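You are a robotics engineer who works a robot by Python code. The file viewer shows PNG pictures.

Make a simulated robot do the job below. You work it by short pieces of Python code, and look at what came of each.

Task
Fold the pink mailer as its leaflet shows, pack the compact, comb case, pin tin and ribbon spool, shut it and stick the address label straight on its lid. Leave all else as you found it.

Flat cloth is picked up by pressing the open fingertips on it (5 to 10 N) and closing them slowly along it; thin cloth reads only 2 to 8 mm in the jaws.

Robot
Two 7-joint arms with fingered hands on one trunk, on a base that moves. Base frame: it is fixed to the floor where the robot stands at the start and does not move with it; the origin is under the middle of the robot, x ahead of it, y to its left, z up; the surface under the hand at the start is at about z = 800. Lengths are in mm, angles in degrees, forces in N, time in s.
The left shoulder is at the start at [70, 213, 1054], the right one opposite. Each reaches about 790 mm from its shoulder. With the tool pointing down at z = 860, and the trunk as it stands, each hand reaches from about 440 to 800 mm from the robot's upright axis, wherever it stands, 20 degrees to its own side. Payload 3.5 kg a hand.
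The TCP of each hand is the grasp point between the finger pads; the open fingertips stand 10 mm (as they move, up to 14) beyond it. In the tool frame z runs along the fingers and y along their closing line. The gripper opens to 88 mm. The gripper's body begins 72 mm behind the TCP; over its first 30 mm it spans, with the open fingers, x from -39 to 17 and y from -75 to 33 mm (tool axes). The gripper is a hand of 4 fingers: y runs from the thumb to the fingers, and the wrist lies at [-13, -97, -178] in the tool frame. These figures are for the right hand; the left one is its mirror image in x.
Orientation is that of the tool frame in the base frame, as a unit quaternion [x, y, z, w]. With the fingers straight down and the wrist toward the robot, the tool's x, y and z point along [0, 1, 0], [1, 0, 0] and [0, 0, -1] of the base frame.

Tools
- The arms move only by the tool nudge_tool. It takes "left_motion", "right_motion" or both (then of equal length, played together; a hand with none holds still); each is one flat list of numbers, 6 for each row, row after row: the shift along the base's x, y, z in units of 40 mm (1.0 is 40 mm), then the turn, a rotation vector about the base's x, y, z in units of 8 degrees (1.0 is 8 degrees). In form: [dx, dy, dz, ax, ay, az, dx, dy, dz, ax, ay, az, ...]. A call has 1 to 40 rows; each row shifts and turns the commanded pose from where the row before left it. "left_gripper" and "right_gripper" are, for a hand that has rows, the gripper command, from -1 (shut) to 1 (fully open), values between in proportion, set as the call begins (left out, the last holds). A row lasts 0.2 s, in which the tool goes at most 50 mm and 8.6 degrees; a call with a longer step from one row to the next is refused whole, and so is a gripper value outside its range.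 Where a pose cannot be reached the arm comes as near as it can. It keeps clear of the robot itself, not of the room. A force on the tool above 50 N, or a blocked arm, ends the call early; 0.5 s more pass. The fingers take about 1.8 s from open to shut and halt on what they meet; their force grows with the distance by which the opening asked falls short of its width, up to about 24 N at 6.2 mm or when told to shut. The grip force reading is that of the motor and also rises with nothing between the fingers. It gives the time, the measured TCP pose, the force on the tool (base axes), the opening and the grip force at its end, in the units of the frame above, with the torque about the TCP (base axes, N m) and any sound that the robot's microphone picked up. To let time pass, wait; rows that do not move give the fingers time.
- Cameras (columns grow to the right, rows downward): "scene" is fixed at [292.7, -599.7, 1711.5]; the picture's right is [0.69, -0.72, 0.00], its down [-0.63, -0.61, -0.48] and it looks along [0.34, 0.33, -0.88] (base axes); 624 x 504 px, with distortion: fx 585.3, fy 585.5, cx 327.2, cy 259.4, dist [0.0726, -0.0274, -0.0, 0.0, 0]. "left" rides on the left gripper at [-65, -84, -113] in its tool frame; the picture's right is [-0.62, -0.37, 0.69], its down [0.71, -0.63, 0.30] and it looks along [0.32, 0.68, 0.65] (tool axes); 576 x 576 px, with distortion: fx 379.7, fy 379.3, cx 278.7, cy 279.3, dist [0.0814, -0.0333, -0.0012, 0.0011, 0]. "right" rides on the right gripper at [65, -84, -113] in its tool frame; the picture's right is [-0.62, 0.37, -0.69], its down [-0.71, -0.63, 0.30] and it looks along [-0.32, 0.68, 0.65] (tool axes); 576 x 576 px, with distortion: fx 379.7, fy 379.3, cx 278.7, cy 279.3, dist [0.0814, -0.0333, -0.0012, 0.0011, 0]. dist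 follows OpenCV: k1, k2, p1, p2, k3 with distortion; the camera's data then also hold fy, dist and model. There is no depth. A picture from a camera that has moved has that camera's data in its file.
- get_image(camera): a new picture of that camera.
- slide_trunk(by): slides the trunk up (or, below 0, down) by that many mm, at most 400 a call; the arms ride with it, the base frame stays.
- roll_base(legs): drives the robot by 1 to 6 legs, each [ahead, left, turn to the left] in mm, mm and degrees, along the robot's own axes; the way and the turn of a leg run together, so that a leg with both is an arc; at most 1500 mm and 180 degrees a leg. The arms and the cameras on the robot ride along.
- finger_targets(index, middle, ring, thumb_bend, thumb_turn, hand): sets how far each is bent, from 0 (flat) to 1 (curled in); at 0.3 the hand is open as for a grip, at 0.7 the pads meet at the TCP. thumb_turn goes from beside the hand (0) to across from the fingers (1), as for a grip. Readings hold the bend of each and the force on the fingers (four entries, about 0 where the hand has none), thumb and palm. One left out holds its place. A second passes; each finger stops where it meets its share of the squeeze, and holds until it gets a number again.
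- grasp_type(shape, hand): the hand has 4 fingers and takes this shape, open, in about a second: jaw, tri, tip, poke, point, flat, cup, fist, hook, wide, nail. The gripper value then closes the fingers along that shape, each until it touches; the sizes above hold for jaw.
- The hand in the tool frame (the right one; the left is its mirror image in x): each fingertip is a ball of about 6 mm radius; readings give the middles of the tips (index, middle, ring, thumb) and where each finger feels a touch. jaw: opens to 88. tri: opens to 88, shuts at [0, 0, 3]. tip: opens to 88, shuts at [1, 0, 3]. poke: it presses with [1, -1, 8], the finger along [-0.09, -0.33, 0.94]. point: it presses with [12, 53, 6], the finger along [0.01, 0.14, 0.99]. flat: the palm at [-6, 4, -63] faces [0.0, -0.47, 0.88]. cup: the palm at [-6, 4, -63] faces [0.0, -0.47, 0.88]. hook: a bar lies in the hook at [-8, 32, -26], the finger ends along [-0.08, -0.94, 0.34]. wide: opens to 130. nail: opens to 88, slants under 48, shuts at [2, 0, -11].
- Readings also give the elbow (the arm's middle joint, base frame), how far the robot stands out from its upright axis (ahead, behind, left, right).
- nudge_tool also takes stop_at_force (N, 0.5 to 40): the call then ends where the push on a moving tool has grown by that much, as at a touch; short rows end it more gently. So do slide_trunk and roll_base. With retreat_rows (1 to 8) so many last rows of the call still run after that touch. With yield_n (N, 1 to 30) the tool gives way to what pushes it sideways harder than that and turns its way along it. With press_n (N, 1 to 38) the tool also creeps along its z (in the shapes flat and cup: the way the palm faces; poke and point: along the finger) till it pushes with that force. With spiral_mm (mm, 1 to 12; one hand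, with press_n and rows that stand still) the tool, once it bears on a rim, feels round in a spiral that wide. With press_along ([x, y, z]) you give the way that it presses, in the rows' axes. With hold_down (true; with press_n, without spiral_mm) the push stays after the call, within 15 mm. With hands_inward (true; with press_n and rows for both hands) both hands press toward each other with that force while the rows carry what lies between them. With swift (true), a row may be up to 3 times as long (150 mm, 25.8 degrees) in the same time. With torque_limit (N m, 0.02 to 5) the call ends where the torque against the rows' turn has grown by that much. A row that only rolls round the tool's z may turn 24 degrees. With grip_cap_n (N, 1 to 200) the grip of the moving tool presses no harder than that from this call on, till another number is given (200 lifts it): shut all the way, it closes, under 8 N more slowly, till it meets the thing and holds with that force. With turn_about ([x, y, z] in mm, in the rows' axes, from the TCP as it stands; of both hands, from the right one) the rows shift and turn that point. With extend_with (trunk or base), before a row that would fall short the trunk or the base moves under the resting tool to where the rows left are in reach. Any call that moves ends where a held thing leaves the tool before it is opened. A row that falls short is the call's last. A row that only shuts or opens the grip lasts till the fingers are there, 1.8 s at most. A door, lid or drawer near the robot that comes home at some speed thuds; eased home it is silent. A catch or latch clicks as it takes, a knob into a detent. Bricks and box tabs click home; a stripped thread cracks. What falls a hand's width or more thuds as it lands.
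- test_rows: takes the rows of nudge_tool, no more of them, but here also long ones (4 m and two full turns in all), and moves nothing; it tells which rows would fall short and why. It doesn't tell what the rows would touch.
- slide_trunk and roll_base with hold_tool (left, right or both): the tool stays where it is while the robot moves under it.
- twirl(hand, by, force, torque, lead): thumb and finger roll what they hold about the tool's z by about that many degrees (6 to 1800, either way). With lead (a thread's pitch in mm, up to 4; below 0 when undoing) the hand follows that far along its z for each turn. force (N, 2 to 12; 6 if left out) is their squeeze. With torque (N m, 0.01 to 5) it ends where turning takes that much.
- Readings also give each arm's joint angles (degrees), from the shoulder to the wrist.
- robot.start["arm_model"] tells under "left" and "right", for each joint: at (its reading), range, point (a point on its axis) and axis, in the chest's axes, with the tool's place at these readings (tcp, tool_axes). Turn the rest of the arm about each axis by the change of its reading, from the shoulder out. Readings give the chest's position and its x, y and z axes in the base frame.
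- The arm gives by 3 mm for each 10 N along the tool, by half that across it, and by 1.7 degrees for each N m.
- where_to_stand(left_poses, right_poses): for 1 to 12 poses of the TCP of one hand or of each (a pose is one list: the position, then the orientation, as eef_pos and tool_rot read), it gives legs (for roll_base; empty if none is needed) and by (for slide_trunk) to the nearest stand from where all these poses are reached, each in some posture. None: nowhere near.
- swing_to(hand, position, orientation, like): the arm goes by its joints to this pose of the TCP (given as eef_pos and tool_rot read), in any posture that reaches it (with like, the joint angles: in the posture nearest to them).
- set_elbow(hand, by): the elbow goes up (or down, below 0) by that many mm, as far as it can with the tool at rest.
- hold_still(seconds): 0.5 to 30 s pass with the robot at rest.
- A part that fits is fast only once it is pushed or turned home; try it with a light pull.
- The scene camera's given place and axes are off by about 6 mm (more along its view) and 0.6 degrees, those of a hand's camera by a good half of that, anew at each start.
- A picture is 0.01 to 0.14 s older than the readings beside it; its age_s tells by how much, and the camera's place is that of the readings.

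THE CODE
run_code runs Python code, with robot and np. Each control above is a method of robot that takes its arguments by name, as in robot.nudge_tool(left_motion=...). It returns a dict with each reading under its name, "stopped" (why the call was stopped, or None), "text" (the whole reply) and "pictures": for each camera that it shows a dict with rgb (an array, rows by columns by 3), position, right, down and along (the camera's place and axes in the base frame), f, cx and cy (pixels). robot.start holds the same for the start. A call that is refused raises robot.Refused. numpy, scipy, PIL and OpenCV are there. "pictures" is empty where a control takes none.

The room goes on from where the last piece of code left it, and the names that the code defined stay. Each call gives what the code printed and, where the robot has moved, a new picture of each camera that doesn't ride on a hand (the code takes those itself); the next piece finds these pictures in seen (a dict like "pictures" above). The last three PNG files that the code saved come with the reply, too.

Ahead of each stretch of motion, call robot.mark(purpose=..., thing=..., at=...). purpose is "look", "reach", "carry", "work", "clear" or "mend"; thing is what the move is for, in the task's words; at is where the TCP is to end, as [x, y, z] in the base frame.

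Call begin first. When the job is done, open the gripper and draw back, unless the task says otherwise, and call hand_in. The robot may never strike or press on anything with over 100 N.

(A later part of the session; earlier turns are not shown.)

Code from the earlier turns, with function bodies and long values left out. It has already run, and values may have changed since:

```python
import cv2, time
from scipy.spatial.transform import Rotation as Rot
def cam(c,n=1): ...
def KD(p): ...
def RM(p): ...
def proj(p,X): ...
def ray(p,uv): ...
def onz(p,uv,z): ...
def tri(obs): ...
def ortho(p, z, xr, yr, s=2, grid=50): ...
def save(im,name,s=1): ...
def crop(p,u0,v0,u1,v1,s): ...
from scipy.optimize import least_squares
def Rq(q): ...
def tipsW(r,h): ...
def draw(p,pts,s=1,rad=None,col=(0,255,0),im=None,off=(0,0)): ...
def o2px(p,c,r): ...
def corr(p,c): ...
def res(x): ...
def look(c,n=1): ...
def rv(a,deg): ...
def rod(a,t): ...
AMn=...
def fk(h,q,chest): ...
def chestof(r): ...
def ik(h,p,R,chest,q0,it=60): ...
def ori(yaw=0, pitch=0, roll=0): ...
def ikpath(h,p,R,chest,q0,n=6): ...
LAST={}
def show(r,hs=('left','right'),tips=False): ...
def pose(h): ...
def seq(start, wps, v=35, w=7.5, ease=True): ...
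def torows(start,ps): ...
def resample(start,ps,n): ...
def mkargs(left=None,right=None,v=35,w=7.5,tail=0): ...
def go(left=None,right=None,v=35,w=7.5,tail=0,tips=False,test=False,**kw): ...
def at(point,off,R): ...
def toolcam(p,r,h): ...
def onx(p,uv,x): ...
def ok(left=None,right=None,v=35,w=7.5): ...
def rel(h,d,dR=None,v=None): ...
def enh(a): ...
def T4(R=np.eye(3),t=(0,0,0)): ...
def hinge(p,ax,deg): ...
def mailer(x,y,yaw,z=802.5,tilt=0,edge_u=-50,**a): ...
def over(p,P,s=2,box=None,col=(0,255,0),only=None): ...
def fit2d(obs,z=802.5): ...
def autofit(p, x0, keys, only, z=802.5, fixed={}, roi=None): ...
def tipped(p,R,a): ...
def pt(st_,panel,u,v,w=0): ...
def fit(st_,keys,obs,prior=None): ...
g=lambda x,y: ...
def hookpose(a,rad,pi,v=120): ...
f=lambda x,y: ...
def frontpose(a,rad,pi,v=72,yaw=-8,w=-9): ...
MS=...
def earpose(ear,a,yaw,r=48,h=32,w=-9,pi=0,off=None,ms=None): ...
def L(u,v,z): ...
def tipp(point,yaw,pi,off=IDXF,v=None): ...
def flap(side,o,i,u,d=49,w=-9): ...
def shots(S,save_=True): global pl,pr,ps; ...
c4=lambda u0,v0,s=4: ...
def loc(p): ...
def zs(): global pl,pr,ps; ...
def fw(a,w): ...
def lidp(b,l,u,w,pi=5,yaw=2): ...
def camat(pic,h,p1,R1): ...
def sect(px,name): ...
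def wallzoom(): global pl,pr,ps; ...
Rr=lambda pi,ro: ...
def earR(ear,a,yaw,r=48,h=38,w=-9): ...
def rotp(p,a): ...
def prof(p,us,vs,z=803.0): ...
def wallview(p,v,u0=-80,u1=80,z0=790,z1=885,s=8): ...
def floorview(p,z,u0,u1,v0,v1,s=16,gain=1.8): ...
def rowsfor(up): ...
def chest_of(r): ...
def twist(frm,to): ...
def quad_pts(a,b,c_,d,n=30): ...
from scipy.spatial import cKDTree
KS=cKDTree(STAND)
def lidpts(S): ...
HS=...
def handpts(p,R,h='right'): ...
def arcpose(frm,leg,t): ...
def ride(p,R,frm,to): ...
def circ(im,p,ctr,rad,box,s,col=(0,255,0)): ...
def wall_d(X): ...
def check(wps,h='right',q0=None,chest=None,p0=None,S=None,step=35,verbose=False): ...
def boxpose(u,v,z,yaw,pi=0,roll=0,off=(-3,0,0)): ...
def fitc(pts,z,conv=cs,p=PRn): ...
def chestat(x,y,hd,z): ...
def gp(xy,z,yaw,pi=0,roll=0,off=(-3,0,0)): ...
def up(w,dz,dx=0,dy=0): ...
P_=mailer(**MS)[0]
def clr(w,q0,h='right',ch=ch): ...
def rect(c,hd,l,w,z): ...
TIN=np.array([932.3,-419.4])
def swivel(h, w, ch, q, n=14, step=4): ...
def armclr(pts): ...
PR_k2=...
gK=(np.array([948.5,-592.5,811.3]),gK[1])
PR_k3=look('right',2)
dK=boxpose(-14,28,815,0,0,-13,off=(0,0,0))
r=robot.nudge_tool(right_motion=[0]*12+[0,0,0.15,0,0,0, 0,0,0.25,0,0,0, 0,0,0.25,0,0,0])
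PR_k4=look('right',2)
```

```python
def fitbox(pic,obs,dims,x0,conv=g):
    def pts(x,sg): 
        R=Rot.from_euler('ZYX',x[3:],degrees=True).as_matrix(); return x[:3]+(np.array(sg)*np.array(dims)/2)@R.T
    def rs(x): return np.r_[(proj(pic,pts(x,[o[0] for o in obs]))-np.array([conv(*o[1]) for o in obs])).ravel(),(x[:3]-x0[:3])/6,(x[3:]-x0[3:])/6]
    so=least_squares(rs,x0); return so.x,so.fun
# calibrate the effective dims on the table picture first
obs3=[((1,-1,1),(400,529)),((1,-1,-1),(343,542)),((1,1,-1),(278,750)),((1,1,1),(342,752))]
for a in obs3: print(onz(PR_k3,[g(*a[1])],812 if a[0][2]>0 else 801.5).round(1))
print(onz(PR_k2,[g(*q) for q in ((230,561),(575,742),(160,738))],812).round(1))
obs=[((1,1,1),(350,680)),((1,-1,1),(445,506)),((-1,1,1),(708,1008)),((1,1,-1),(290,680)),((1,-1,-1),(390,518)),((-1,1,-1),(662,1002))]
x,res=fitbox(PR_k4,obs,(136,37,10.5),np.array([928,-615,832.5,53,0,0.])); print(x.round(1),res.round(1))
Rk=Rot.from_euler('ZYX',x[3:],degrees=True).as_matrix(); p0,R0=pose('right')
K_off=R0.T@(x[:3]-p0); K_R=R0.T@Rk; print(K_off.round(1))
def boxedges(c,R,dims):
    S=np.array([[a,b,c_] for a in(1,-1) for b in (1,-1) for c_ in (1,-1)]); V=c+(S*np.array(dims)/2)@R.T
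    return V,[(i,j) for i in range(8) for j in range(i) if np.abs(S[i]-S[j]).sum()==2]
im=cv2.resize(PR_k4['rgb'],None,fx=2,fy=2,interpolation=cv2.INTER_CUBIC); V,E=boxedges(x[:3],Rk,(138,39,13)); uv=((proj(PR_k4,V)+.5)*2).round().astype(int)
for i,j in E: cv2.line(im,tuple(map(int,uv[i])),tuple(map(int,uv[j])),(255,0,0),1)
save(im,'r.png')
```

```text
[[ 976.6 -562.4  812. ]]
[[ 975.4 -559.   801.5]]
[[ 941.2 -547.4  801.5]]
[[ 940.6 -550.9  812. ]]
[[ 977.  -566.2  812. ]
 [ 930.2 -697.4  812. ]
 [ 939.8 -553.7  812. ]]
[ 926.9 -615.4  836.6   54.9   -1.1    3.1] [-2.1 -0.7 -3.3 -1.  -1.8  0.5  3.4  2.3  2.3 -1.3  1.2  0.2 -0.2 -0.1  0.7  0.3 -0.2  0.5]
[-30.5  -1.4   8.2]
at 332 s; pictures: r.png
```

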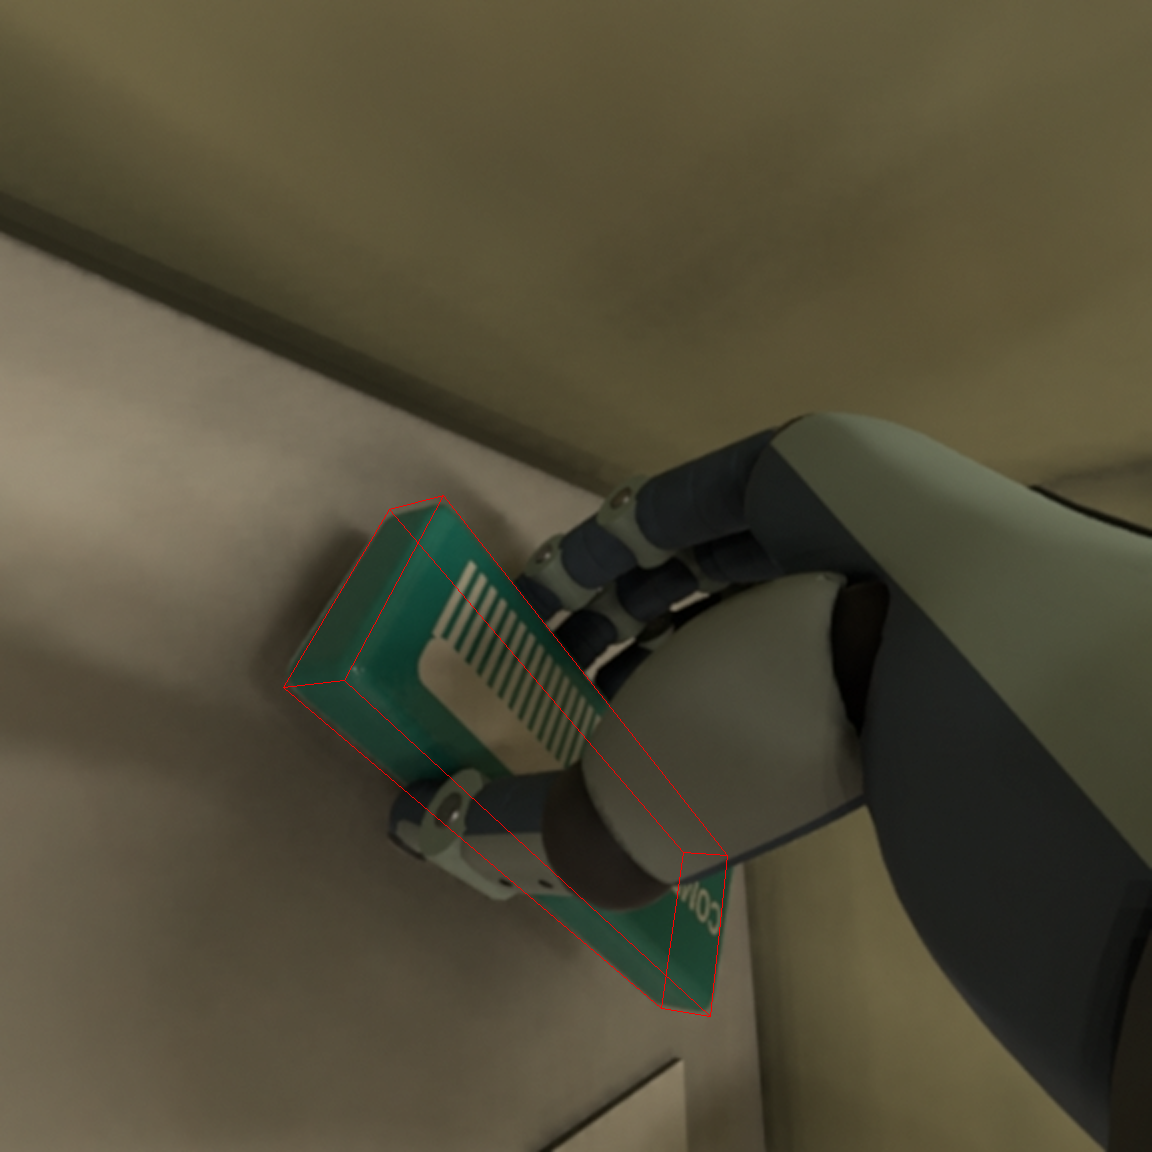

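```python
K_c=np.array([926,-616.5,833.]); p0,R0=pose('right'); K_off=R0.T@(K_c-p0); K_ax=R0.T@np.array([np.cos(np.radians(55)),np.sin(np.radians(55)),0]); K_sd=R0.T@np.array([-np.sin(np.radians(55)),np.cos(np.radians(55)),0])
HS0=HS.copy()
HSK=np.vstack([HS0]+[np.r_[K_off+a*K_ax+b*K_sd,9] for a in (-62,-30,0,30,62) for b in (-12,12)])
HS=HSK
print(AMn['right']['rng'].tolist())
Rd=ori(-3.2,0,-13); dK=(at(L(-15,0,833-837.6+815.3),K_off,Rd),Rd); print(dK[0],loc(dK[0]))
lift=(np.array([944,-585,955.]),R0)
q=check([lift])
now=np.array(LAST['robot x, y, heading'])
for D in [(320,-310,60.3),(320,-290,60.3)]:
    print('==',D); ch=chestat(*D,1246); p1=ride(*lift,now,D); print(p1[0])
    carry=[(np.array([945,-300,965.]),ori(-43,0,-13)),(np.array([895,-200,960.]),ori(-30,0,-13)),(np.array([790,-160,940.]),ori(0,0,-13)),(np.array([700,-175,915.]),ori(25,0,-13)),(np.array([590,-150,900.]),ori(20,0,-13)),(np.array([540,-50,900.]),ori(5,0,-13)),up(dK,82,6,0),dK]
    check(carry,q0=q,chest=ch,p0=p1)
```

```text
[[-66.0, 170.0], [-23.0, 147.0], [-147.0, 147.0], [2.0, 144.0], [-84.0, 84.0], [-115.0, 115.0], [-172.0, 172.0]]
[537.14 101.49 815.41] [[-9.1 32.4 12.9]]
0 [ 944. -585.  955.] stand hand/arm [45. 36.] lid hand/arm [445. 424.] wall 27.0 ikerr 0 q [158.  54. -39. 109.  52.   9.  30.] elbow [ 790. -529. 1383.]
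== (320, -310, 60.3)
[ 950.3 -466.   955. ]
0 [ 945. -300.  965.] stand hand/arm [48. 62.] lid hand/arm [271. 273.] wall 31.0 ikerr 0 q [133.  44.  -1. 103.  67.  -5.  45.] elbow [ 806. -303. 1370.]
1 [ 895. -200.  960.] stand hand/arm [54. 98.] lid hand/arm [176. 178.] wall 53.0 ikerr 0 q [125.  31.  12. 107.  67.  -5.  52.] elbow [ 780. -230. 1371.]
2 [ 790. -160.  940.] stand hand/arm [ 42. 142.] lid hand/arm [38. 92.] wall 116.0 ikerr 0 q [121.  18.  22. 129.  67.  13.  61.] elbow [ 739. -170. 1370.]
3 [ 700. -175.  915.] stand hand/arm [ 20. 173.] lid hand/arm [21. 95.] wall 221.0 ikerr 6 q [105.   5.  33. 143.  83.  29.  80.] elbow [ 693. -103. 1298.]
4 [ 590. -150.  900.] stand hand/arm [ 31. 211.] lid hand/arm [ 36. 111.] wall 299.0 ikerr 4 q [101. -19.  46. 137.  83.   7.  98.] elbow [ 576.  -60. 1282.]
5 [540. -50. 900.] stand hand/arm [113. 271.] lid hand/arm [ 26. 131.] wall 374.0 ikerr 0 q [103. -22.  51. 105.  83. -11.  80.] elbow [ 557.  -59. 1289.]
6 [543. 101. 897.] stand hand/arm [218. 271.] lid hand/arm [ 29. 103.] wall 374.0 ikerr 18 q [ 96. -22.  50.  64.  83. -12.  51.] elbow [ 559.  -57. 1258.]
7 [537. 101. 815.] stand hand/arm [312. 263.] lid hand/arm [30. 74.] wall 374.0 ikerr 21 q [ 79. -22.  53.  49.  83.   4.  44.] elbow [ 553.  -64. 1180.]
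== (320, -290, 60.3)
[ 950.3 -446.   955. ]
0 [ 945. -300.  965.] stand hand/arm [48. 61.] lid hand/arm [271. 273.] wall 32.0 ikerr 0 q [136.  46.  -5. 105.  66.  -3.  44.] elbow [ 807. -298. 1373.]
1 [ 895. -200.  960.] stand hand/arm [54. 98.] lid hand/arm [176. 178.] wall 53.0 ikerr 0 q [127.  33.  10. 110.  67.  -3.  52.] elbow [ 785. -224. 1375.]
2 [ 790. -160.  940.] stand hand/arm [ 42. 142.] lid hand/arm [38. 92.] wall 116.0 ikerr 0 q [121.  20.  20. 133.  67.  15.  62.] elbow [ 745. -157. 1370.]
3 [ 700. -175.  915.] stand hand/arm [ 20. 173.] lid hand/arm [21. 90.] wall 221.0 ikerr 16 q [103.   4.  31. 143.  83.  29.  81.] elbow [ 692.  -81. 1288.]
4 [ 590. -150.  900.] stand hand/arm [ 31. 215.] lid hand/arm [36. 98.] wall 299.0 ikerr 13 q [100. -21.  45. 141.  83.   8. 104.] elbow [ 565.  -38. 1274.]
5 [540. -50. 900.] stand hand/arm [113. 273.] lid hand/arm [ 26. 129.] wall 394.0 ikerr 0 q [103. -22.  52. 110.  82. -10.  85.] elbow [ 557.  -40. 1291.]
6 [543. 101. 897.] stand hand/arm [218. 273.] lid hand/arm [ 29. 105.] wall 394.0 ikerr 15 q [ 98. -22.  50.  69.  83. -13.  55.] elbow [ 559.  -37. 1263.]
7 [537. 101. 815.] stand hand/arm [312. 267.] lid hand/arm [30. 75.] wall 394.0 ikerr 18 q [ 81. -22.  51.  55.  83.   1.  49.] elbow [ 555.  -42. 1186.]
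at 332 s; pictures: none, as the robot has not moved
```

```python
HS=HS0
def solve(w,ch,qs,h='right'):
    best=None
    for q0_ in qs:
        q,ep,er,pts=ik(h,w[0],w[1],ch,np.array(q0_,float),it=120)
        m=AMn[h]['rng']; marg=np.minimum(q-m[:,0],m[:,1]-q).min()
        cand=[(ep+er*3,marg,q,pts)]
        if ep<1:
            for qq,pp in swivel(h,w,ch,q,n=6): cand.append((0,np.minimum(qq-m[:,0],m[:,1]-qq).min(),qq,pp))
        for c in cand:
            sc=c[1]-max(0,c[0]-1)
            if best is None or sc>best[0]: best=(sc,c[2],c[3])
    return best
gT=gp(TIN,813,-60,0,-14)
for D in [(320,-310,75),(300,-310,75),(290,-290,85),(270,-290,75),(250,-273,60),(220,-250,60),(200,-200,45),(300,-250,90),(310,-200,80),(280,-150,45)]:
    ch=chestat(*D,1246); sh=ch[0]+ch[1]@np.array([65,-213,0])
    a=solve(dK,ch,[[80,-10,40,60,70,0,45]]); b=solve(up(dK,82),ch,[[95,-10,40,70,70,0,45]])
    q1,_,_,_=ikpath('right',*up(gT,150),ch,np.array([133,44,-1,103,67,-5,45.])); c,q=clr(gT,q1,ch=ch); sw=swivel('right',gT,ch,q,n=20)
    best=max(sw,key=lambda s:armclr(s[1])) if sw else None
    print(D,'sh',sh[:2].round(),'drop margin',round(a[0]),round(b[0]),a[1].round(),'| tin',c[:3],fk('right',q,ch)[2][3].round(),'best',None if best is None else (round(armclr(best[1])),best[1][3].round()))
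```

```text
(320, -310, 75) sh [ 544. -297.] drop margin 1 3 [ 81. -21.  34.  48.  83. -19.  53.] | tin [52. 20. 41.] [ 835. -352. 1241.] best (22, array([ 840., -309., 1255.]))
(300, -310, 75) sh [ 524. -297.] drop margin 4 6 [ 83. -19.  32.  53.  80. -20.  55.] | tin [52. 11. 41.] [ 815. -354. 1232.] best (14, array([ 821., -299., 1250.]))
(290, -290, 85) sh [ 508. -239.] drop margin 17 17 [ 93.  -6.  26.  82.  66. -19.  76.] | tin [52.  7. 41.] [ 804. -258. 1245.] best (16, array([ 769., -130., 1153.]))
(270, -290, 75) sh [ 494. -277.] drop margin 9 10 [ 89. -14.  28.  68.  71. -19.  64.] | tin [52. -4. 41.] [ 783. -338. 1220.] best (-4, array([ 783., -337., 1221.]))
(250, -273, 60) sh [ 470. -319.] drop margin -10 -3 [ 80. -22.  42.  49.  83.  -5.  43.] | tin [ 52. -10.  41.] [ 766. -301. 1223.] best (-9, array([ 764., -282., 1226.]))
(220, -250, 60) sh [ 440. -296.] drop margin 3 5 [ 84. -20.  35.  58.  79.  -9.  49.] | tin [ 52. -27.  41.] [ 733. -280. 1200.] best (-19, array([ 709., -205., 1156.]))
(200, -200, 45) sh [ 400. -301.] drop margin -12 -9 [ 81. -22.  48.  58.  83.   7.  40.] | tin [ 52. -41.  41.] [ 678. -279. 1140.] best (-37, array([ 683., -257., 1163.]))
(300, -250, 90) sh [ 513. -180.] drop margin 21 22 [ 97.  -2.  24.  99.  59. -14.  91.] | tin [52. 13. 41.] [ 809. -188. 1229.] best (22, array([ 798., -129., 1181.]))
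(310, -200, 80) sh [ 532. -168.] drop margin 13 15 [ 93. -10.  33.  99.  68. -11.  91.] | tin [52. 16. 41.] [ 824. -218. 1245.] best (32, array([ 805., -103., 1150.]))
(280, -150, 45) sh [ 480. -251.] drop margin -30 -26 [ 84. -22.  49.  82.  83.   6.  61.] | tin [52. -5. 41.] [ 776. -284. 1229.] best (6, array([ 736., -149., 1130.]))
at 332 s; pictures: none, as the robot has not moved
```

```python
PSA=globals().get('PSA') 
PSB=look('scene',1)
dlt=np.array([313.8-255.8,-429.2+273.5,0])
for a,b in (((245,718),(590,860)),((290,790),(640,900))):
    pa=dict(PSB); pa['position']=PSB['position']+dlt
    X,e=tri([(pa,[g(*a)]),(PSB,[g(*b)])]); print(X.round(),np.round(e,1),(rv([0,0,1],-60.3)@(X-[313.8,-429.2,0])).round())
X=onz(PSB,[g(590,860),g(630,875),g(660,960),g(140,1000)],1330); print((rv([0,0,1],-60.3)@(X-[313.8,-429.2,0]).T).T.round())
save(crop(PSB,0,340,420,504,3),'a.png')
print(robot.start['text'][:1500])
```

```text
[ 356. -506. 1219.] [2.1 2.1] [ -46.  -75. 1219.]
[ 356. -533. 1196.] [9.2 9.2] [ -69.  -88. 1196.]
[[ -70.  -75. 1330.]
 [ -78.  -86. 1330.]
 [-106.  -88. 1330.]
 [ -71.   66. 1330.]]
clock: 0.0
left_eef_pos: [428.6, 230.2, 920.0]
left_tool_rot: [0.707, 0.708, -0.001, -0.001]
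left_ft_force: [0.3, 0.0, -0.9]
left_moment: [0.01, -0.04, -0.02]
left_gripper_width: 87.7
left_grip_force: 0.0
left_shape: jaw
left_bend: [0.3, 0.3, 0.3, 0.3, 0.97]
left_finger forces: [0.0, 0.1, 0.0, 0.0, 0.0, 0.0]
left_fingertips: [[-5.0, 49.5, 2.3], [8.8, 50.5, 2.7], [22.7, 49.7, 0.6], [-0.1, -50.0, 1.2]]
left_joint angles: [169.0, 4.3, -5.8, 138.2, -1.5, 6.4, -7.2]
left_elbow: [154.2, 235.6, 1337.5]
right_eef_pos: [521.4, -207.8, 950.4]
right_tool_rot: [0.708, 0.707, -0.001, -0.001]
right_ft_force: [0.7, 0.2, 0.2]
right_moment: [0.04, 0.0, 0.02]
right_gripper_width: 87.7
right_grip_force: 0.1
right_shape: jaw
right_bend: [0.3, 0.3, 0.3, 0.3, 0.97]
right_finger forces: [0.1, 0.0, 0.0, 0.0, 0.0, 0.0]
right_fingertips: [[4.1, 48.4, 1.8], [-9.3, 49.9, 3.1], [-23.0, 49.6, 0.6], [0.1, -49.5, 1.4]]
right_joint angles: [159.6, 9.1, 6.9, 116.1, 10.8, -6.5, -5.1]
right_elbow: [199.6, -257.7, 1318.3]
trunk travel left (down, up): [-618.0, 222.0]
robot x, y, heading: [2.4, 1.5, 0.1]
stands out: [586.0, 265.0, 288.0, 311.0]
chest position: [1.6, -1.1, 1054.2]
chest axes: [[1.0, 0.0, -0.0025], [0.0, 1.0, 0.0], [0.0025, 0.0, 1.0]]
at 332 s; pictures: a.png
```

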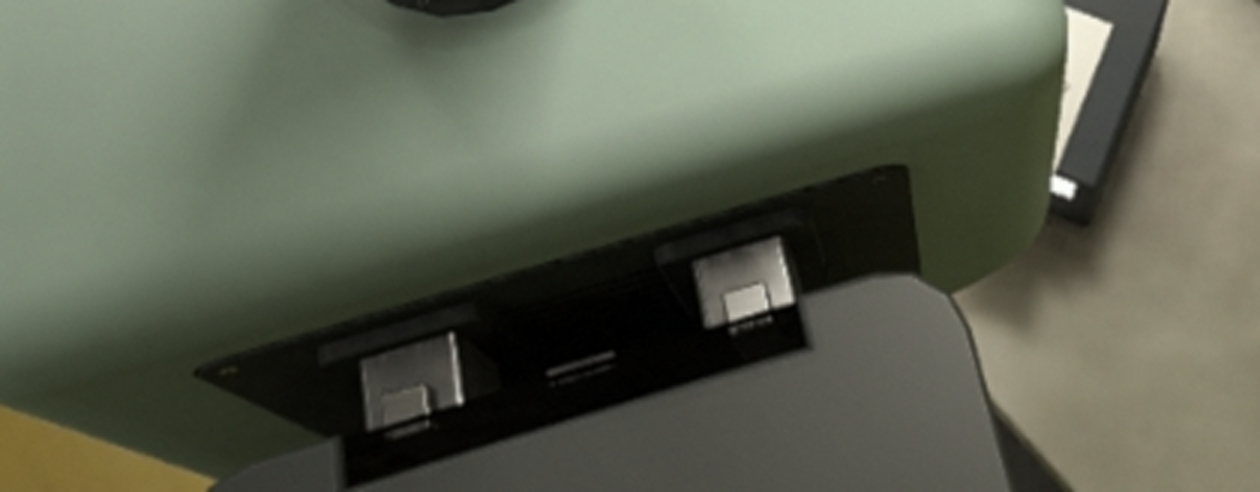

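```python
def ridecheck(w,q,frm,to,h='right',z=None):
    leg=twist(frm,to); KL=cKDTree(lidpts(MS)); m=[1e9]*5; ch0=chest_of(LAST); pts=fk(h,q,ch0)[2]
    for t in np.linspace(0,1,11):
        b=arcpose(frm,leg,t); p,R=ride(w[0],w[1],frm,b); pp=np.array([ride(x,R,frm,b)[0] for x in pts])
        X,rr=handpts(p,R,h); A=np.vstack([np.linspace(pp[1],pp[3],10),np.linspace(pp[3],pp[5],12)]); ra=np.r_[np.full(10,58.),np.linspace(58,44,12)]
        m=np.minimum(m,[(KS.query(X)[0]-rr).min(),(KS.query(A)[0]-ra).min(),(KL.query(X)[0]-rr).min(),(KL.query(A)[0]-ra).min(),min((wall_d(X)-rr).min(),(wall_d(A)-ra).min())])
    print('ride',leg,'stand',m[:2].round(),'lid',m[2:4].round(),'wall',m[4].round(),'end',p.round()); return (p,R)
HS=HSK
E=(295,-385,82); ch=chestat(*E,1246)
lift=(np.array([935,-590,980.]),R0)
q=check([(np.array([946,-592,890.]),R0),lift])
p1=ridecheck(lift,q,now,E)
print('left ->',ride(*pose('left'),now,E)[0].round(), ride(np.array(LAST['left_elbow']),np.eye(3),now,E)[0].round())
carry=[(np.array([900,-190,970.]),ori(-15,0,-13)),(np.array([800,-150,940.]),ori(10,0,-13)),(np.array([700,-170,912.]),ori(30,0,-13)),(np.array([595,-150,900.]),ori(30,0,-13)),(np.array([540,-50,900.]),ori(12,0,-13)),up(dK,82,6,0),dK]
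q=check(carry,q0=q,chest=ch,p0=p1)
HS=HS0
for yaw,pi_,ro in ((-60,0,-14),(-65,-3,-15),(-72,-3,-15),(-72,-4,-18)):
    gT=gp(TIN,813,yaw,pi_,ro); q1,_,_,_=ikpath('right',*up(gT,150),ch,np.array([133,44,-1,103,67,-5,45.])); c,q=clr(gT,q1,ch=ch); print(yaw,pi_,ro,c,q.round(),fk('right',q,ch)[2][3].round())
```

```text
0 [ 946. -592.  890.] stand hand/arm [44. 35.] lid hand/arm [446. 424.] wall 27.0 ikerr 0 q [146.  64. -30. 102.  51.  15.  30.] elbow [ 812. -537. 1326.]
1 [ 935. -590.  980.] stand hand/arm [46. 48.] lid hand/arm [446. 424.] wall 33.0 ikerr 0 q [162.  49. -44. 113.  50.   7.  30.] elbow [ 775. -529. 1408.]
ride [35.8, 32.1, 21.7] stand [43. 60.] lid [243. 265.] wall 30.0 end [ 932. -305.  980.]
left -> [  87.   25. 1064.] [-188. -208. 1293.]
0 [ 900. -190.  970.] stand hand/arm [49. 79.] lid hand/arm [168. 178.] wall 58.0 ikerr 0 q [144.  47. -15. 109.  59.   4.  37.] elbow [ 754. -237. 1387.]
1 [ 800. -150.  940.] stand hand/arm [ 66. 136.] lid hand/arm [ 41. 101.] wall 109.0 ikerr 0 q [132.  39.  -2. 128.  59.  22.  45.] elbow [ 727. -182. 1379.]
2 [ 700. -170.  912.] stand hand/arm [ 30. 163.] lid hand/arm [20. 98.] wall 205.0 ikerr 6 q [107.  33.  22. 143.  83.  39.  70.] elbow [ 702. -117. 1296.]
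3 [ 595. -150.  900.] stand hand/arm [ 34. 204.] lid hand/arm [ 30. 107.] wall 290.0 ikerr 8 q [100.   3.  34. 143.  83.  20.  96.] elbow [ 555.  -50. 1277.]
4 [540. -50. 900.] stand hand/arm [109. 293.] lid hand/arm [ 24. 138.] wall 382.0 ikerr 0 q [104.   1.  43. 113.  80.  -5.  79.] elbow [ 544.  -52. 1299.]
5 [543. 101. 897.] stand hand/arm [215. 293.] lid hand/arm [ 29. 139.] wall 382.0 ikerr 0 q [ 92. -15.  27.  46.  83. -32.  43.] elbow [ 469.  -50. 1231.]
6 [537. 101. 815.] stand hand/arm [312. 293.] lid hand/arm [ 30. 142.] wall 382.0 ikerr 1 q [ 76. -22.   2.  31.  68. -48.  51.] elbow [ 441.  -72. 1152.]
-60 0 -14 [52.  8. 41. 76.] [159.  90. -39.  75.  66.   6.  37.] [ 810. -369. 1223.]
-65 -3 -15 [57. 16. 23. 59.] [158.  91. -36.  70.  67.  -0.  36.] [ 810. -370. 1219.]
-72 -3 -15 [62. 15.  7. 48.] [160.  95. -32.  62.  74.  -0.  34.] [ 807. -374. 1201.]
-72 -4 -18 [62. 10.  0. 37.] [165.  99. -28.  53.  81.   4.  25.] [ 803. -374. 1181.]
at 332 s; pictures: none, as the robot has not moved
```

```python
HS=HSK
E=(298,-382,82)
wps=[(np.array([946,-592,890.]),R0),lift]
if ok(right=wps):
    r=go(right=wps,v=35); print(r['right_elbow'])
    now=np.array(r['robot x, y, heading']); ridecheck(pose('right'),np.array(r['right_joint angles']),now,E)
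    if r['stopped'] is None and r['right_gripper_width']>25:
        r=robot.roll_base(legs=[twist(now,E)]); show(r); print(r['robot x, y, heading'],r['chest position'],r['right_elbow'])
carry=[(np.array([900,-190,965.]),ori(-15,0,-13)),(np.array([800,-150,905.]),ori(10,0,-13)),(np.array([700,-166,855.]),ori(28,0,-13)),(np.array([600,-155,862.]),ori(25,0,-13)),(np.array([552,-100,895.]),ori(17,0,-13)),(np.array([540,-10,902.]),ori(8,0,-13)),up(dK,82,6,0),dK]
q=check(carry); print(ok(right=carry,v=45,w=8.3))
PRc=look('right',1); save(PRc['rgb'],'r.png',1.5)
```

```text
t 333.9 stopped: None
left [ 272.    28.7 1063.5] yaw/pitch/roll [ 5.4 -0.2 -0.2] F [-0.2, -0.4, -0.5] M [-0.03, 0.0, 0.0] w 35.6 ff [0.0, 0.0, 0.1, 0.1, 0.0, 0.1] q [169.  81.  19. 131.  52. -16. -92.]
right [ 933.5 -591.6  979.8] yaw/pitch/roll [-43.2  -0.3 -13. ] F [0.0, -0.7, 0.3] M [0.02, -0.01, 0.04] w 29.7 ff [11.3, 5.0, 1.6, 0.0, 17.8, 0.1] q [154.  42. -46. 115.  38.   5.  35.]
   right_touch : [[5.2, 15.0, 4.1], [-10.1, 16.6, 2.2], [-23.0, 17.4, 0.1], [1.2, -24.6, 3.1]]
   right joints allow a turn about the tool's z of : [190.0, -250.0]
   stops so far : 1, the hardest at 51 N
[772.2, -488.0, 1420.1]
ride [39.6, 30.2, 21.7] stand [44. 61.] lid [245. 268.] wall 30.0 end [ 934. -304.  980.]
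t 336.1 stopped: None
left [  88.2   25.7 1065. ] yaw/pitch/roll [27.2 -0.3 -0.2] F [0.3, -0.3, 0.0] M [-0.04, 0.0, -0.01] w 35.6 ff [0.0, 0.0, 0.0, 0.0, 0.1, 0.0] q [169.  81.  19. 131.  52. -16. -92.]
right [ 933.  -302.6  980.2] yaw/pitch/roll [-21.2  -0.  -13.1] F [0.6, -0.6, -0.4] M [0.04, 0.01, 0.03] w 29.6 ff [11.0, 5.0, 1.9, 0.0, 17.8, 0.0] q [154.  42. -46. 115.  38.   5.  35.]
   right_touch : [[5.6, 15.0, 4.0], [-10.4, 16.6, 2.8], [-23.1, 18.5, -0.1], [1.1, -25.5, 2.9]]
   stops so far : 1, the hardest at 51 N
[298.9, -379.8, 82.0] [300.4, -380.9, 1246.1] [744.4, -263.2, 1418.6]
0 [ 900. -190.  965.] stand hand/arm [50. 79.] lid hand/arm [168. 177.] wall 57.0 ikerr 0 q [138.  38. -22. 111.  47.   0.  43.] elbow [ 731. -200. 1399.]
1 [ 800. -150.  905.] stand hand/arm [ 79. 132.] lid hand/arm [21. 77.] wall 109.0 ikerr 0 q [122.  29.  -6. 125.  47.  23.  50.] elbow [ 697. -134. 1359.]
2 [ 700. -166.  855.] stand hand/arm [ 44. 150.] lid hand/arm [-7. 61.] wall 205.0 ikerr 0 q [100.  11.   7. 134.  59.  40.  76.] elbow [ 612.  -62. 1268.]
3 [ 600. -155.  862.] stand hand/arm [ 32. 190.] lid hand/arm [40. 90.] wall 301.0 ikerr 0 q [ 99.  -7.  24. 136.  68.  20.  97.] elbow [ 516.  -48. 1266.]
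4 [ 552. -100.  895.] stand hand/arm [ 90. 277.] lid hand/arm [ 34. 143.] wall 382.0 ikerr 0 q [109.  -7.  34. 127.  67.  -1.  90.] elbow [ 509.  -57. 1320.]
5 [540. -10. 902.] stand hand/arm [170. 289.] lid hand/arm [ 37. 153.] wall 382.0 ikerr 0 q [110.  -7.  32. 102.  68. -16.  75.] elbow [ 506.  -57. 1322.]
6 [543. 101. 897.] stand hand/arm [248. 289.] lid hand/arm [ 29. 142.] wall 382.0 ikerr 0 q [ 96. -18.  15.  54.  71. -42.  53.] elbow [ 459.  -53. 1248.]
7 [537. 101. 815.] stand hand/arm [312. 289.] lid hand/arm [ 30. 140.] wall 382.0 ikerr 2 q [ 76. -22.   3.  31.  68. -47.  51.] elbow [ 445.  -72. 1154.]
True
at 336 s; pictures: scene, r.png
```

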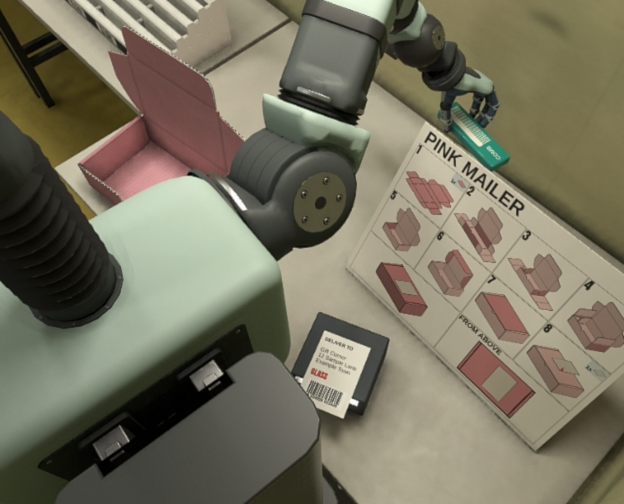

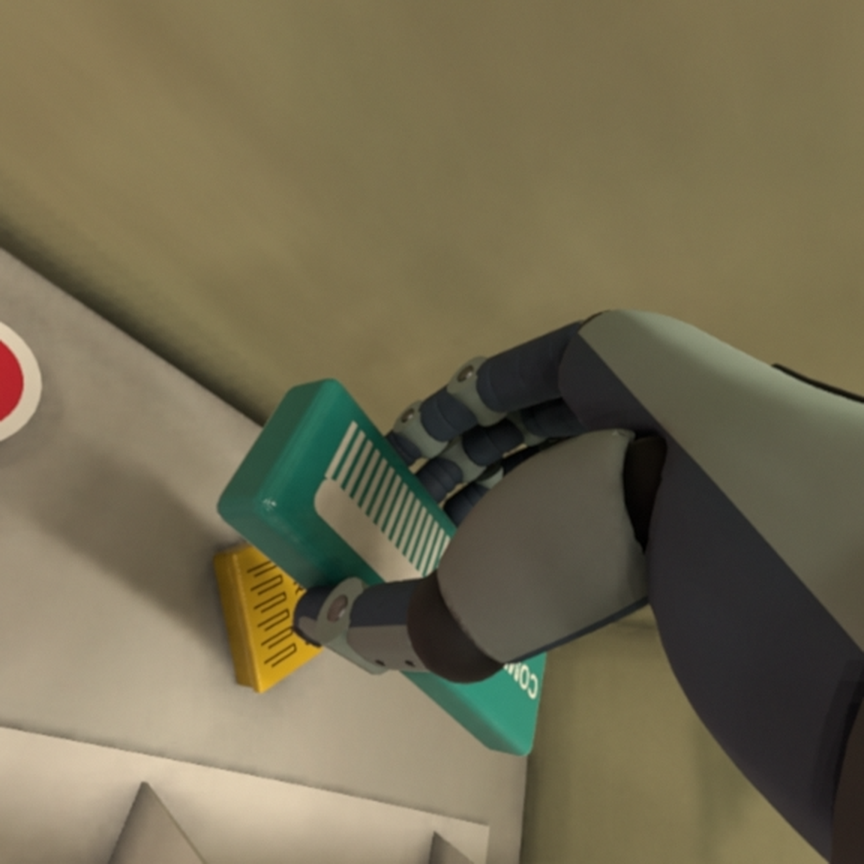

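```python
carry=[(np.array([900,-195,965.]),ori(-8,0,-13)),(np.array([820,-180,915.]),ori(22,0,-13)),(np.array([725,-188,865.]),ori(44,0,-13)),(np.array([610,-162,860.]),ori(30,0,-13)),(np.array([552,-105,895.]),ori(17,0,-13)),(np.array([540,-10,902.]),ori(8,0,-13)),up(dK,82,6,0),dK]
q=check(carry,step=15); print(ok(right=carry,v=45,w=8.3))
```

```text
0 [ 900. -195.  965.] stand hand/arm [45. 72.] lid hand/arm [159. 182.] wall 52.0 ikerr 0 q [141.  38. -25. 115.  43.   6.  38.] elbow [ 731. -208. 1405.]
1 [ 820. -180.  915.] stand hand/arm [ 79. 103.] lid hand/arm [ 47. 121.] wall 95.0 ikerr 0 q [130.  37. -17. 131.  38.  38.  30.] elbow [ 729. -176. 1374.]
2 [ 725. -188.  865.] stand hand/arm [ 60. 103.] lid hand/arm [ 40. 109.] wall 162.0 ikerr 0 q [ 99.  21.   0. 139.  59.  62.  61.] elbow [ 662.  -83. 1260.]
3 [ 610. -162.  860.] stand hand/arm [ 29. 131.] lid hand/arm [47. 97.] wall 240.0 ikerr 0 q [ 95.  -3.  24. 138.  74.  26.  98.] elbow [ 532.  -47. 1246.]
4 [ 552. -105.  895.] stand hand/arm [ 67. 248.] lid hand/arm [ 34. 131.] wall 367.0 ikerr 0 q [107.  -3.  38. 127.  73.   0.  91.] elbow [ 525.  -54. 1308.]
5 [540. -10. 902.] stand hand/arm [152. 289.] lid hand/arm [ 37. 148.] wall 382.0 ikerr 0 q [108.  -5.  36. 101.  73. -14.  73.] elbow [ 520.  -54. 1312.]
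6 [543. 101. 897.] stand hand/arm [236. 289.] lid hand/arm [ 29. 141.] wall 382.0 ikerr 0 q [ 94. -17.  19.  51.  75. -39.  49.] elbow [ 463.  -53. 1241.]
7 [537. 101. 815.] stand hand/arm [312. 289.] lid hand/arm [ 30. 140.] wall 382.0 ikerr 2 q [ 76. -22.   3.  31.  68. -47.  51.] elbow [ 445.  -72. 1154.]
True
at 336 s; pictures: scene
```

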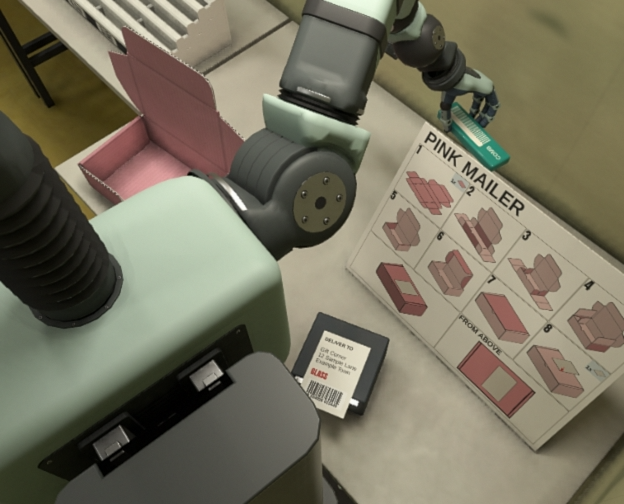

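```python
dK=(at(L(-16,-8,833-837.6+815.3),K_off,Rd),Rd)
carry[-2:]=[up(dK,80,3,0)]
r=go(right=carry,v=42,w=8.3); print(r['right_elbow'],r['chest position'])
PRc=look('right',1); PLc=look('left',1); save(over(PRc,P_,1.5),'r.png'); save(over(PLc,P_,1.5),'l.png')
check([dK]); print(ok(right=[dK]))
```

```text
t 341.6 stopped: None
left [  87.3   26.7 1064. ] yaw/pitch/roll [27.2 -0.3 -0.2] F [0.1, 1.0, 0.7] M [0.0, -0.04, 0.01] w 35.6 ff [0.0, 0.1, 0.0, 0.0, 0.1, 0.0] q [168.  81.  18. 131.  52. -16. -92.]
right [539.9  94.6 895.6] yaw/pitch/roll [ -3.   -0.1 -13. ] F [-0.4, -0.4, 0.0] M [0.05, 0.0, 0.02] w 29.0 ff [11.2, 4.3, 1.4, 0.0, 16.9, 0.0] q [ 98. -17.  18.  60.  68. -39.  57.]
   right_touch : [[5.1, 14.4, 4.1], [-10.2, 17.0, 3.6], [-23.1, 18.0, 0.1], [1.2, -25.1, 2.7]]
   right joints allow a turn about the tool's z of : [10.0, -220.0]
   stops so far : 1, the hardest at 51 N
[461.0, -50.7, 1259.8] [296.4, -378.5, 1251.0]
0 [537.  93. 815.] stand hand/arm [304. 295.] lid hand/arm [ 31. 144.] wall 384.0 ikerr 0 q [ 80. -22.   4.  40.  64. -45.  57.] elbow [ 443.  -65. 1173.]
True
at 342 s; pictures: scene, r.png, l.png
```

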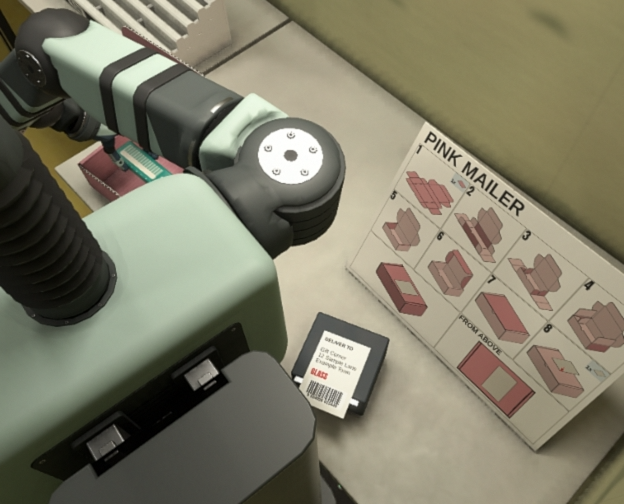

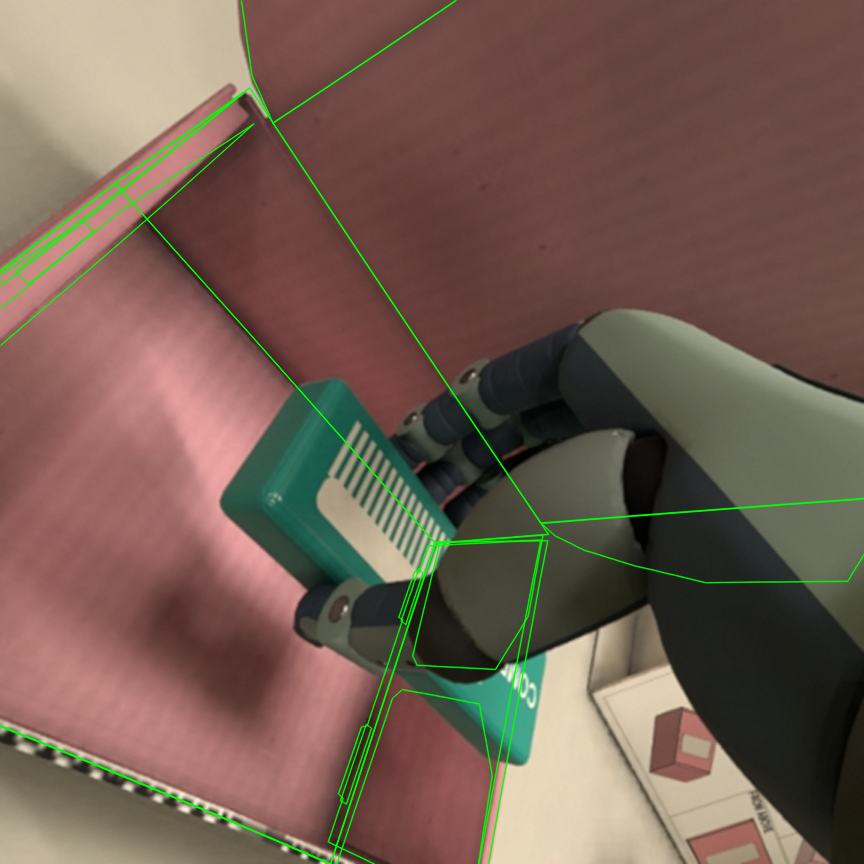

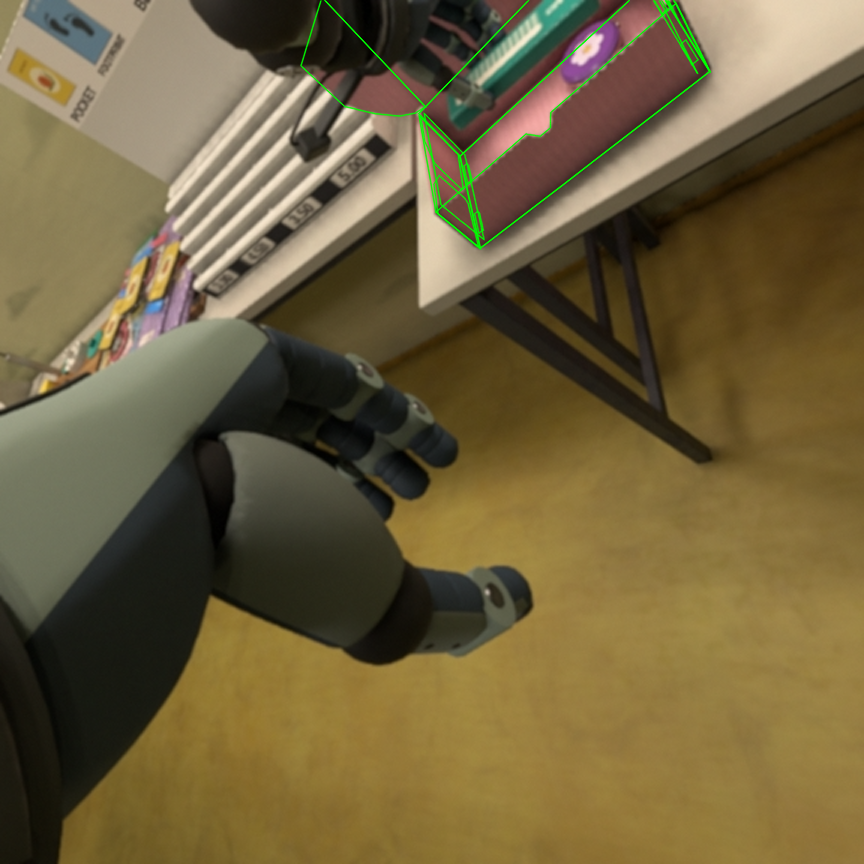

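```python
r=go(right=[up(dK,12)+(30,),up(dK,0.5)+(10,)],tail=1,tips=True); print(r['right_elbow'])
PRc=look('right',1); save(over(PRc,P_,1.5),'r.png')
```

```text
t 343.1 stopped: None
left [  87.4   26.5 1064.2] yaw/pitch/roll [27.2 -0.3 -0.2] F [-0.2, -0.2, -0.1] M [-0.01, 0.02, -0.02] w 35.6 ff [0.0, 0.0, 0.0, 0.1, 0.0, 0.1] q [168.  81.  18. 131.  52. -16. -92.]
   bend [0.54, 0.54, 0.54, 0.53, 1.0] tips [[-5.1, 24.0, 4.8], [8.4, 22.9, 3.4], [22.8, 24.5, 0.2], [0.5, -24.8, 1.9]] 
   W [[111.1, 32.9, 1059.3], [103.9, 44.4, 1060.7], [98.8, 58.0, 1063.8], [65.1, 15.6, 1062.4]]
right [537.9  92.8 816.1] yaw/pitch/roll [ -3.5   0.2 -13. ] F [0.6, -0.4, -0.4] M [-0.03, -0.01, 0.03] w 29.1 ff [11.0, 4.1, 1.6, 0.1, 16.5, 0.0] q [ 80. -22.   5.  41.  64. -45.  58.]
   bend [0.59, 0.58, 0.56, 0.55, 1.0] tips [[4.9, 18.8, 4.0], [-9.5, 20.1, 3.5], [-23.2, 21.4, -1.0], [0.7, -27.9, 3.5]] 
   W [[556.9, 95.6, 811.2], [557.4, 81.6, 814.9], [557.9, 69.2, 822.4], [510.1, 94.3, 812.4]]
   right_touch : [[5.1, 14.8, 3.2], [-10.3, 16.4, 2.6], [-24.7, 18.9, 0.2], [0.8, -25.1, 2.3]]
   right joints allow a turn about the tool's z of : [0.0, -190.0]
   stops so far : 1, the hardest at 51 N
[444.6, -65.2, 1177.0]
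at 343 s; pictures: scene, r.png
```

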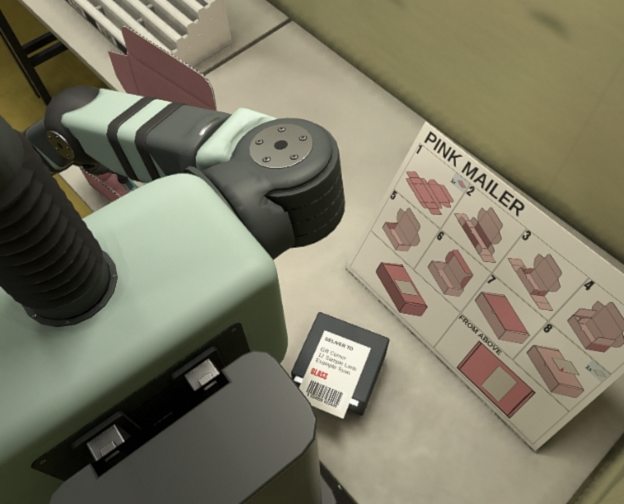

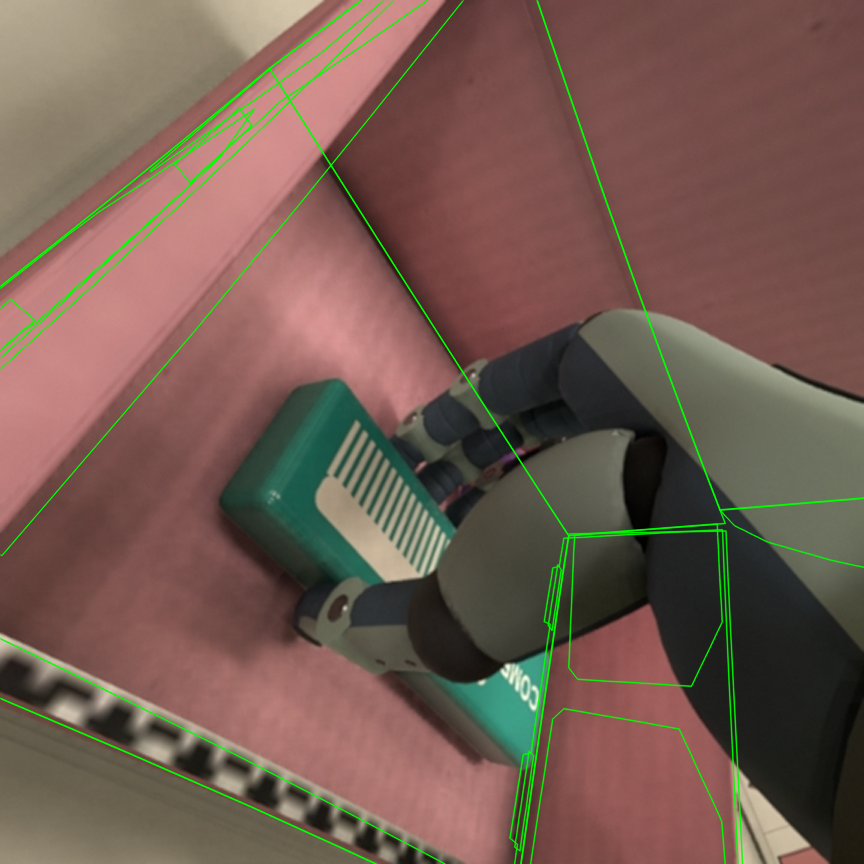

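```python
HS=HS0
robot.mark(purpose='clear',thing='comb case',at=up(dK,80)[0].round().tolist())
r=robot.nudge_tool(right_motion=[0,0,0,0,0,0],right_gripper=0.25); show(r,('right',))
gT=gp(TIN,813.5,-62,-3,-15,off=(-4,0,0))
out=[up(dK,80,3,0),(np.array([540,-10,902.]),ori(5,0,-13)),(np.array([555,-110,893.]),ori(14,0,-13)),(np.array([615,-172,865.]),ori(24,0,-13)),(np.array([725,-195,872.]),ori(30,0,-13)),(np.array([830,-200,925.]),ori(3,0,-13)),(np.array([905,-250,962.]),ori(-35,-2,-14)),(np.array([928,-350,950.]),gT[1]),up(gT,70)]
check(out+[gT],step=15); print(ok(right=out,v=45,w=8.3), len(mkargs(None,out,45,8.3)['right_motion'])/6)
PRc=look('right',1); save(over(PRc,P_,1.5),'r.png')
```

```text
t 344.7 stopped: None
right [538.   93.  816.4] yaw/pitch/roll [ -3.5   0.2 -13. ] F [0.7, -0.7, 0.3] M [-0.03, 0.0, -0.02] w 56.6 ff [0.1, 0.0, 0.0, 0.1, 0.1, 0.0] q [ 80. -22.   5.  41.  64. -45.  58.]
   left_mean force : [0.11, 0.02, 0.26]
   right_mean force : [0.26, 0.05, -0.21]
   right joints allow a turn about the tool's z of : [0.0, -190.0]
   stops so far : 1, the hardest at 51 N
0 [540.  93. 895.] stand hand/arm [361. 295.] lid hand/arm [ 30. 144.] wall 384.0 ikerr 0 q [ 97. -17.  17.  59.  69. -40.  56.] elbow [ 460.  -51. 1259.]
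1 [540. -10. 902.] stand hand/arm [282. 295.] lid hand/arm [ 34. 146.] wall 384.0 ikerr 0 q [109.  -6.  32. 101.  68. -17.  76.] elbow [ 507.  -53. 1321.]
2 [ 555. -110.  893.] stand hand/arm [192. 295.] lid hand/arm [ 37. 150.] wall 384.0 ikerr 0 q [107.  -5.  34. 127.  68.  -0.  93.] elbow [ 514.  -52. 1316.]
3 [ 615. -172.  865.] stand hand/arm [116. 232.] lid hand/arm [ 36. 131.] wall 363.0 ikerr 0 q [ 96.  -4.  21. 138.  69.  24. 100.] elbow [ 525.  -45. 1257.]
4 [ 725. -195.  872.] stand hand/arm [ 68. 133.] lid hand/arm [ 55. 101.] wall 253.0 ikerr 0 q [100.  18.   1. 138.  58.  50.  72.] elbow [ 647.  -76. 1274.]
5 [ 830. -200.  925.] stand hand/arm [ 68. 109.] lid hand/arm [ 29. 101.] wall 151.0 ikerr 0 q [131.  37. -16. 127.  45.  24.  46.] elbow [ 726. -176. 1380.]
6 [ 905. -250.  962.] stand hand/arm [67. 99.] lid hand/arm [ 90. 136.] wall 79.0 ikerr 0 q [141.  44. -28. 106.  49. -10.  50.] elbow [ 749. -225. 1393.]
7 [ 928. -350.  950.] stand hand/arm [56. 80.] lid hand/arm [232. 234.] wall 39.0 ikerr 0 q [147.  55. -43.  95.  49. -23.  55.] elbow [ 781. -276. 1369.]
8 [ 936. -418.  882.] stand hand/arm [59. 49.] lid hand/arm [306. 307.] wall 29.0 ikerr 0 q [143.  67. -46.  89.  42. -15.  52.] elbow [ 804. -308. 1315.]
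9 [ 936. -418.  812.] stand hand/arm [55. 19.] lid hand/arm [320. 304.] wall 29.0 ikerr 0 q [113.  83.  -5.  74.  55.  -6.  43.] elbow [ 813. -341. 1238.]
True 30.0
at 345 s; pictures: scene, r.png
```

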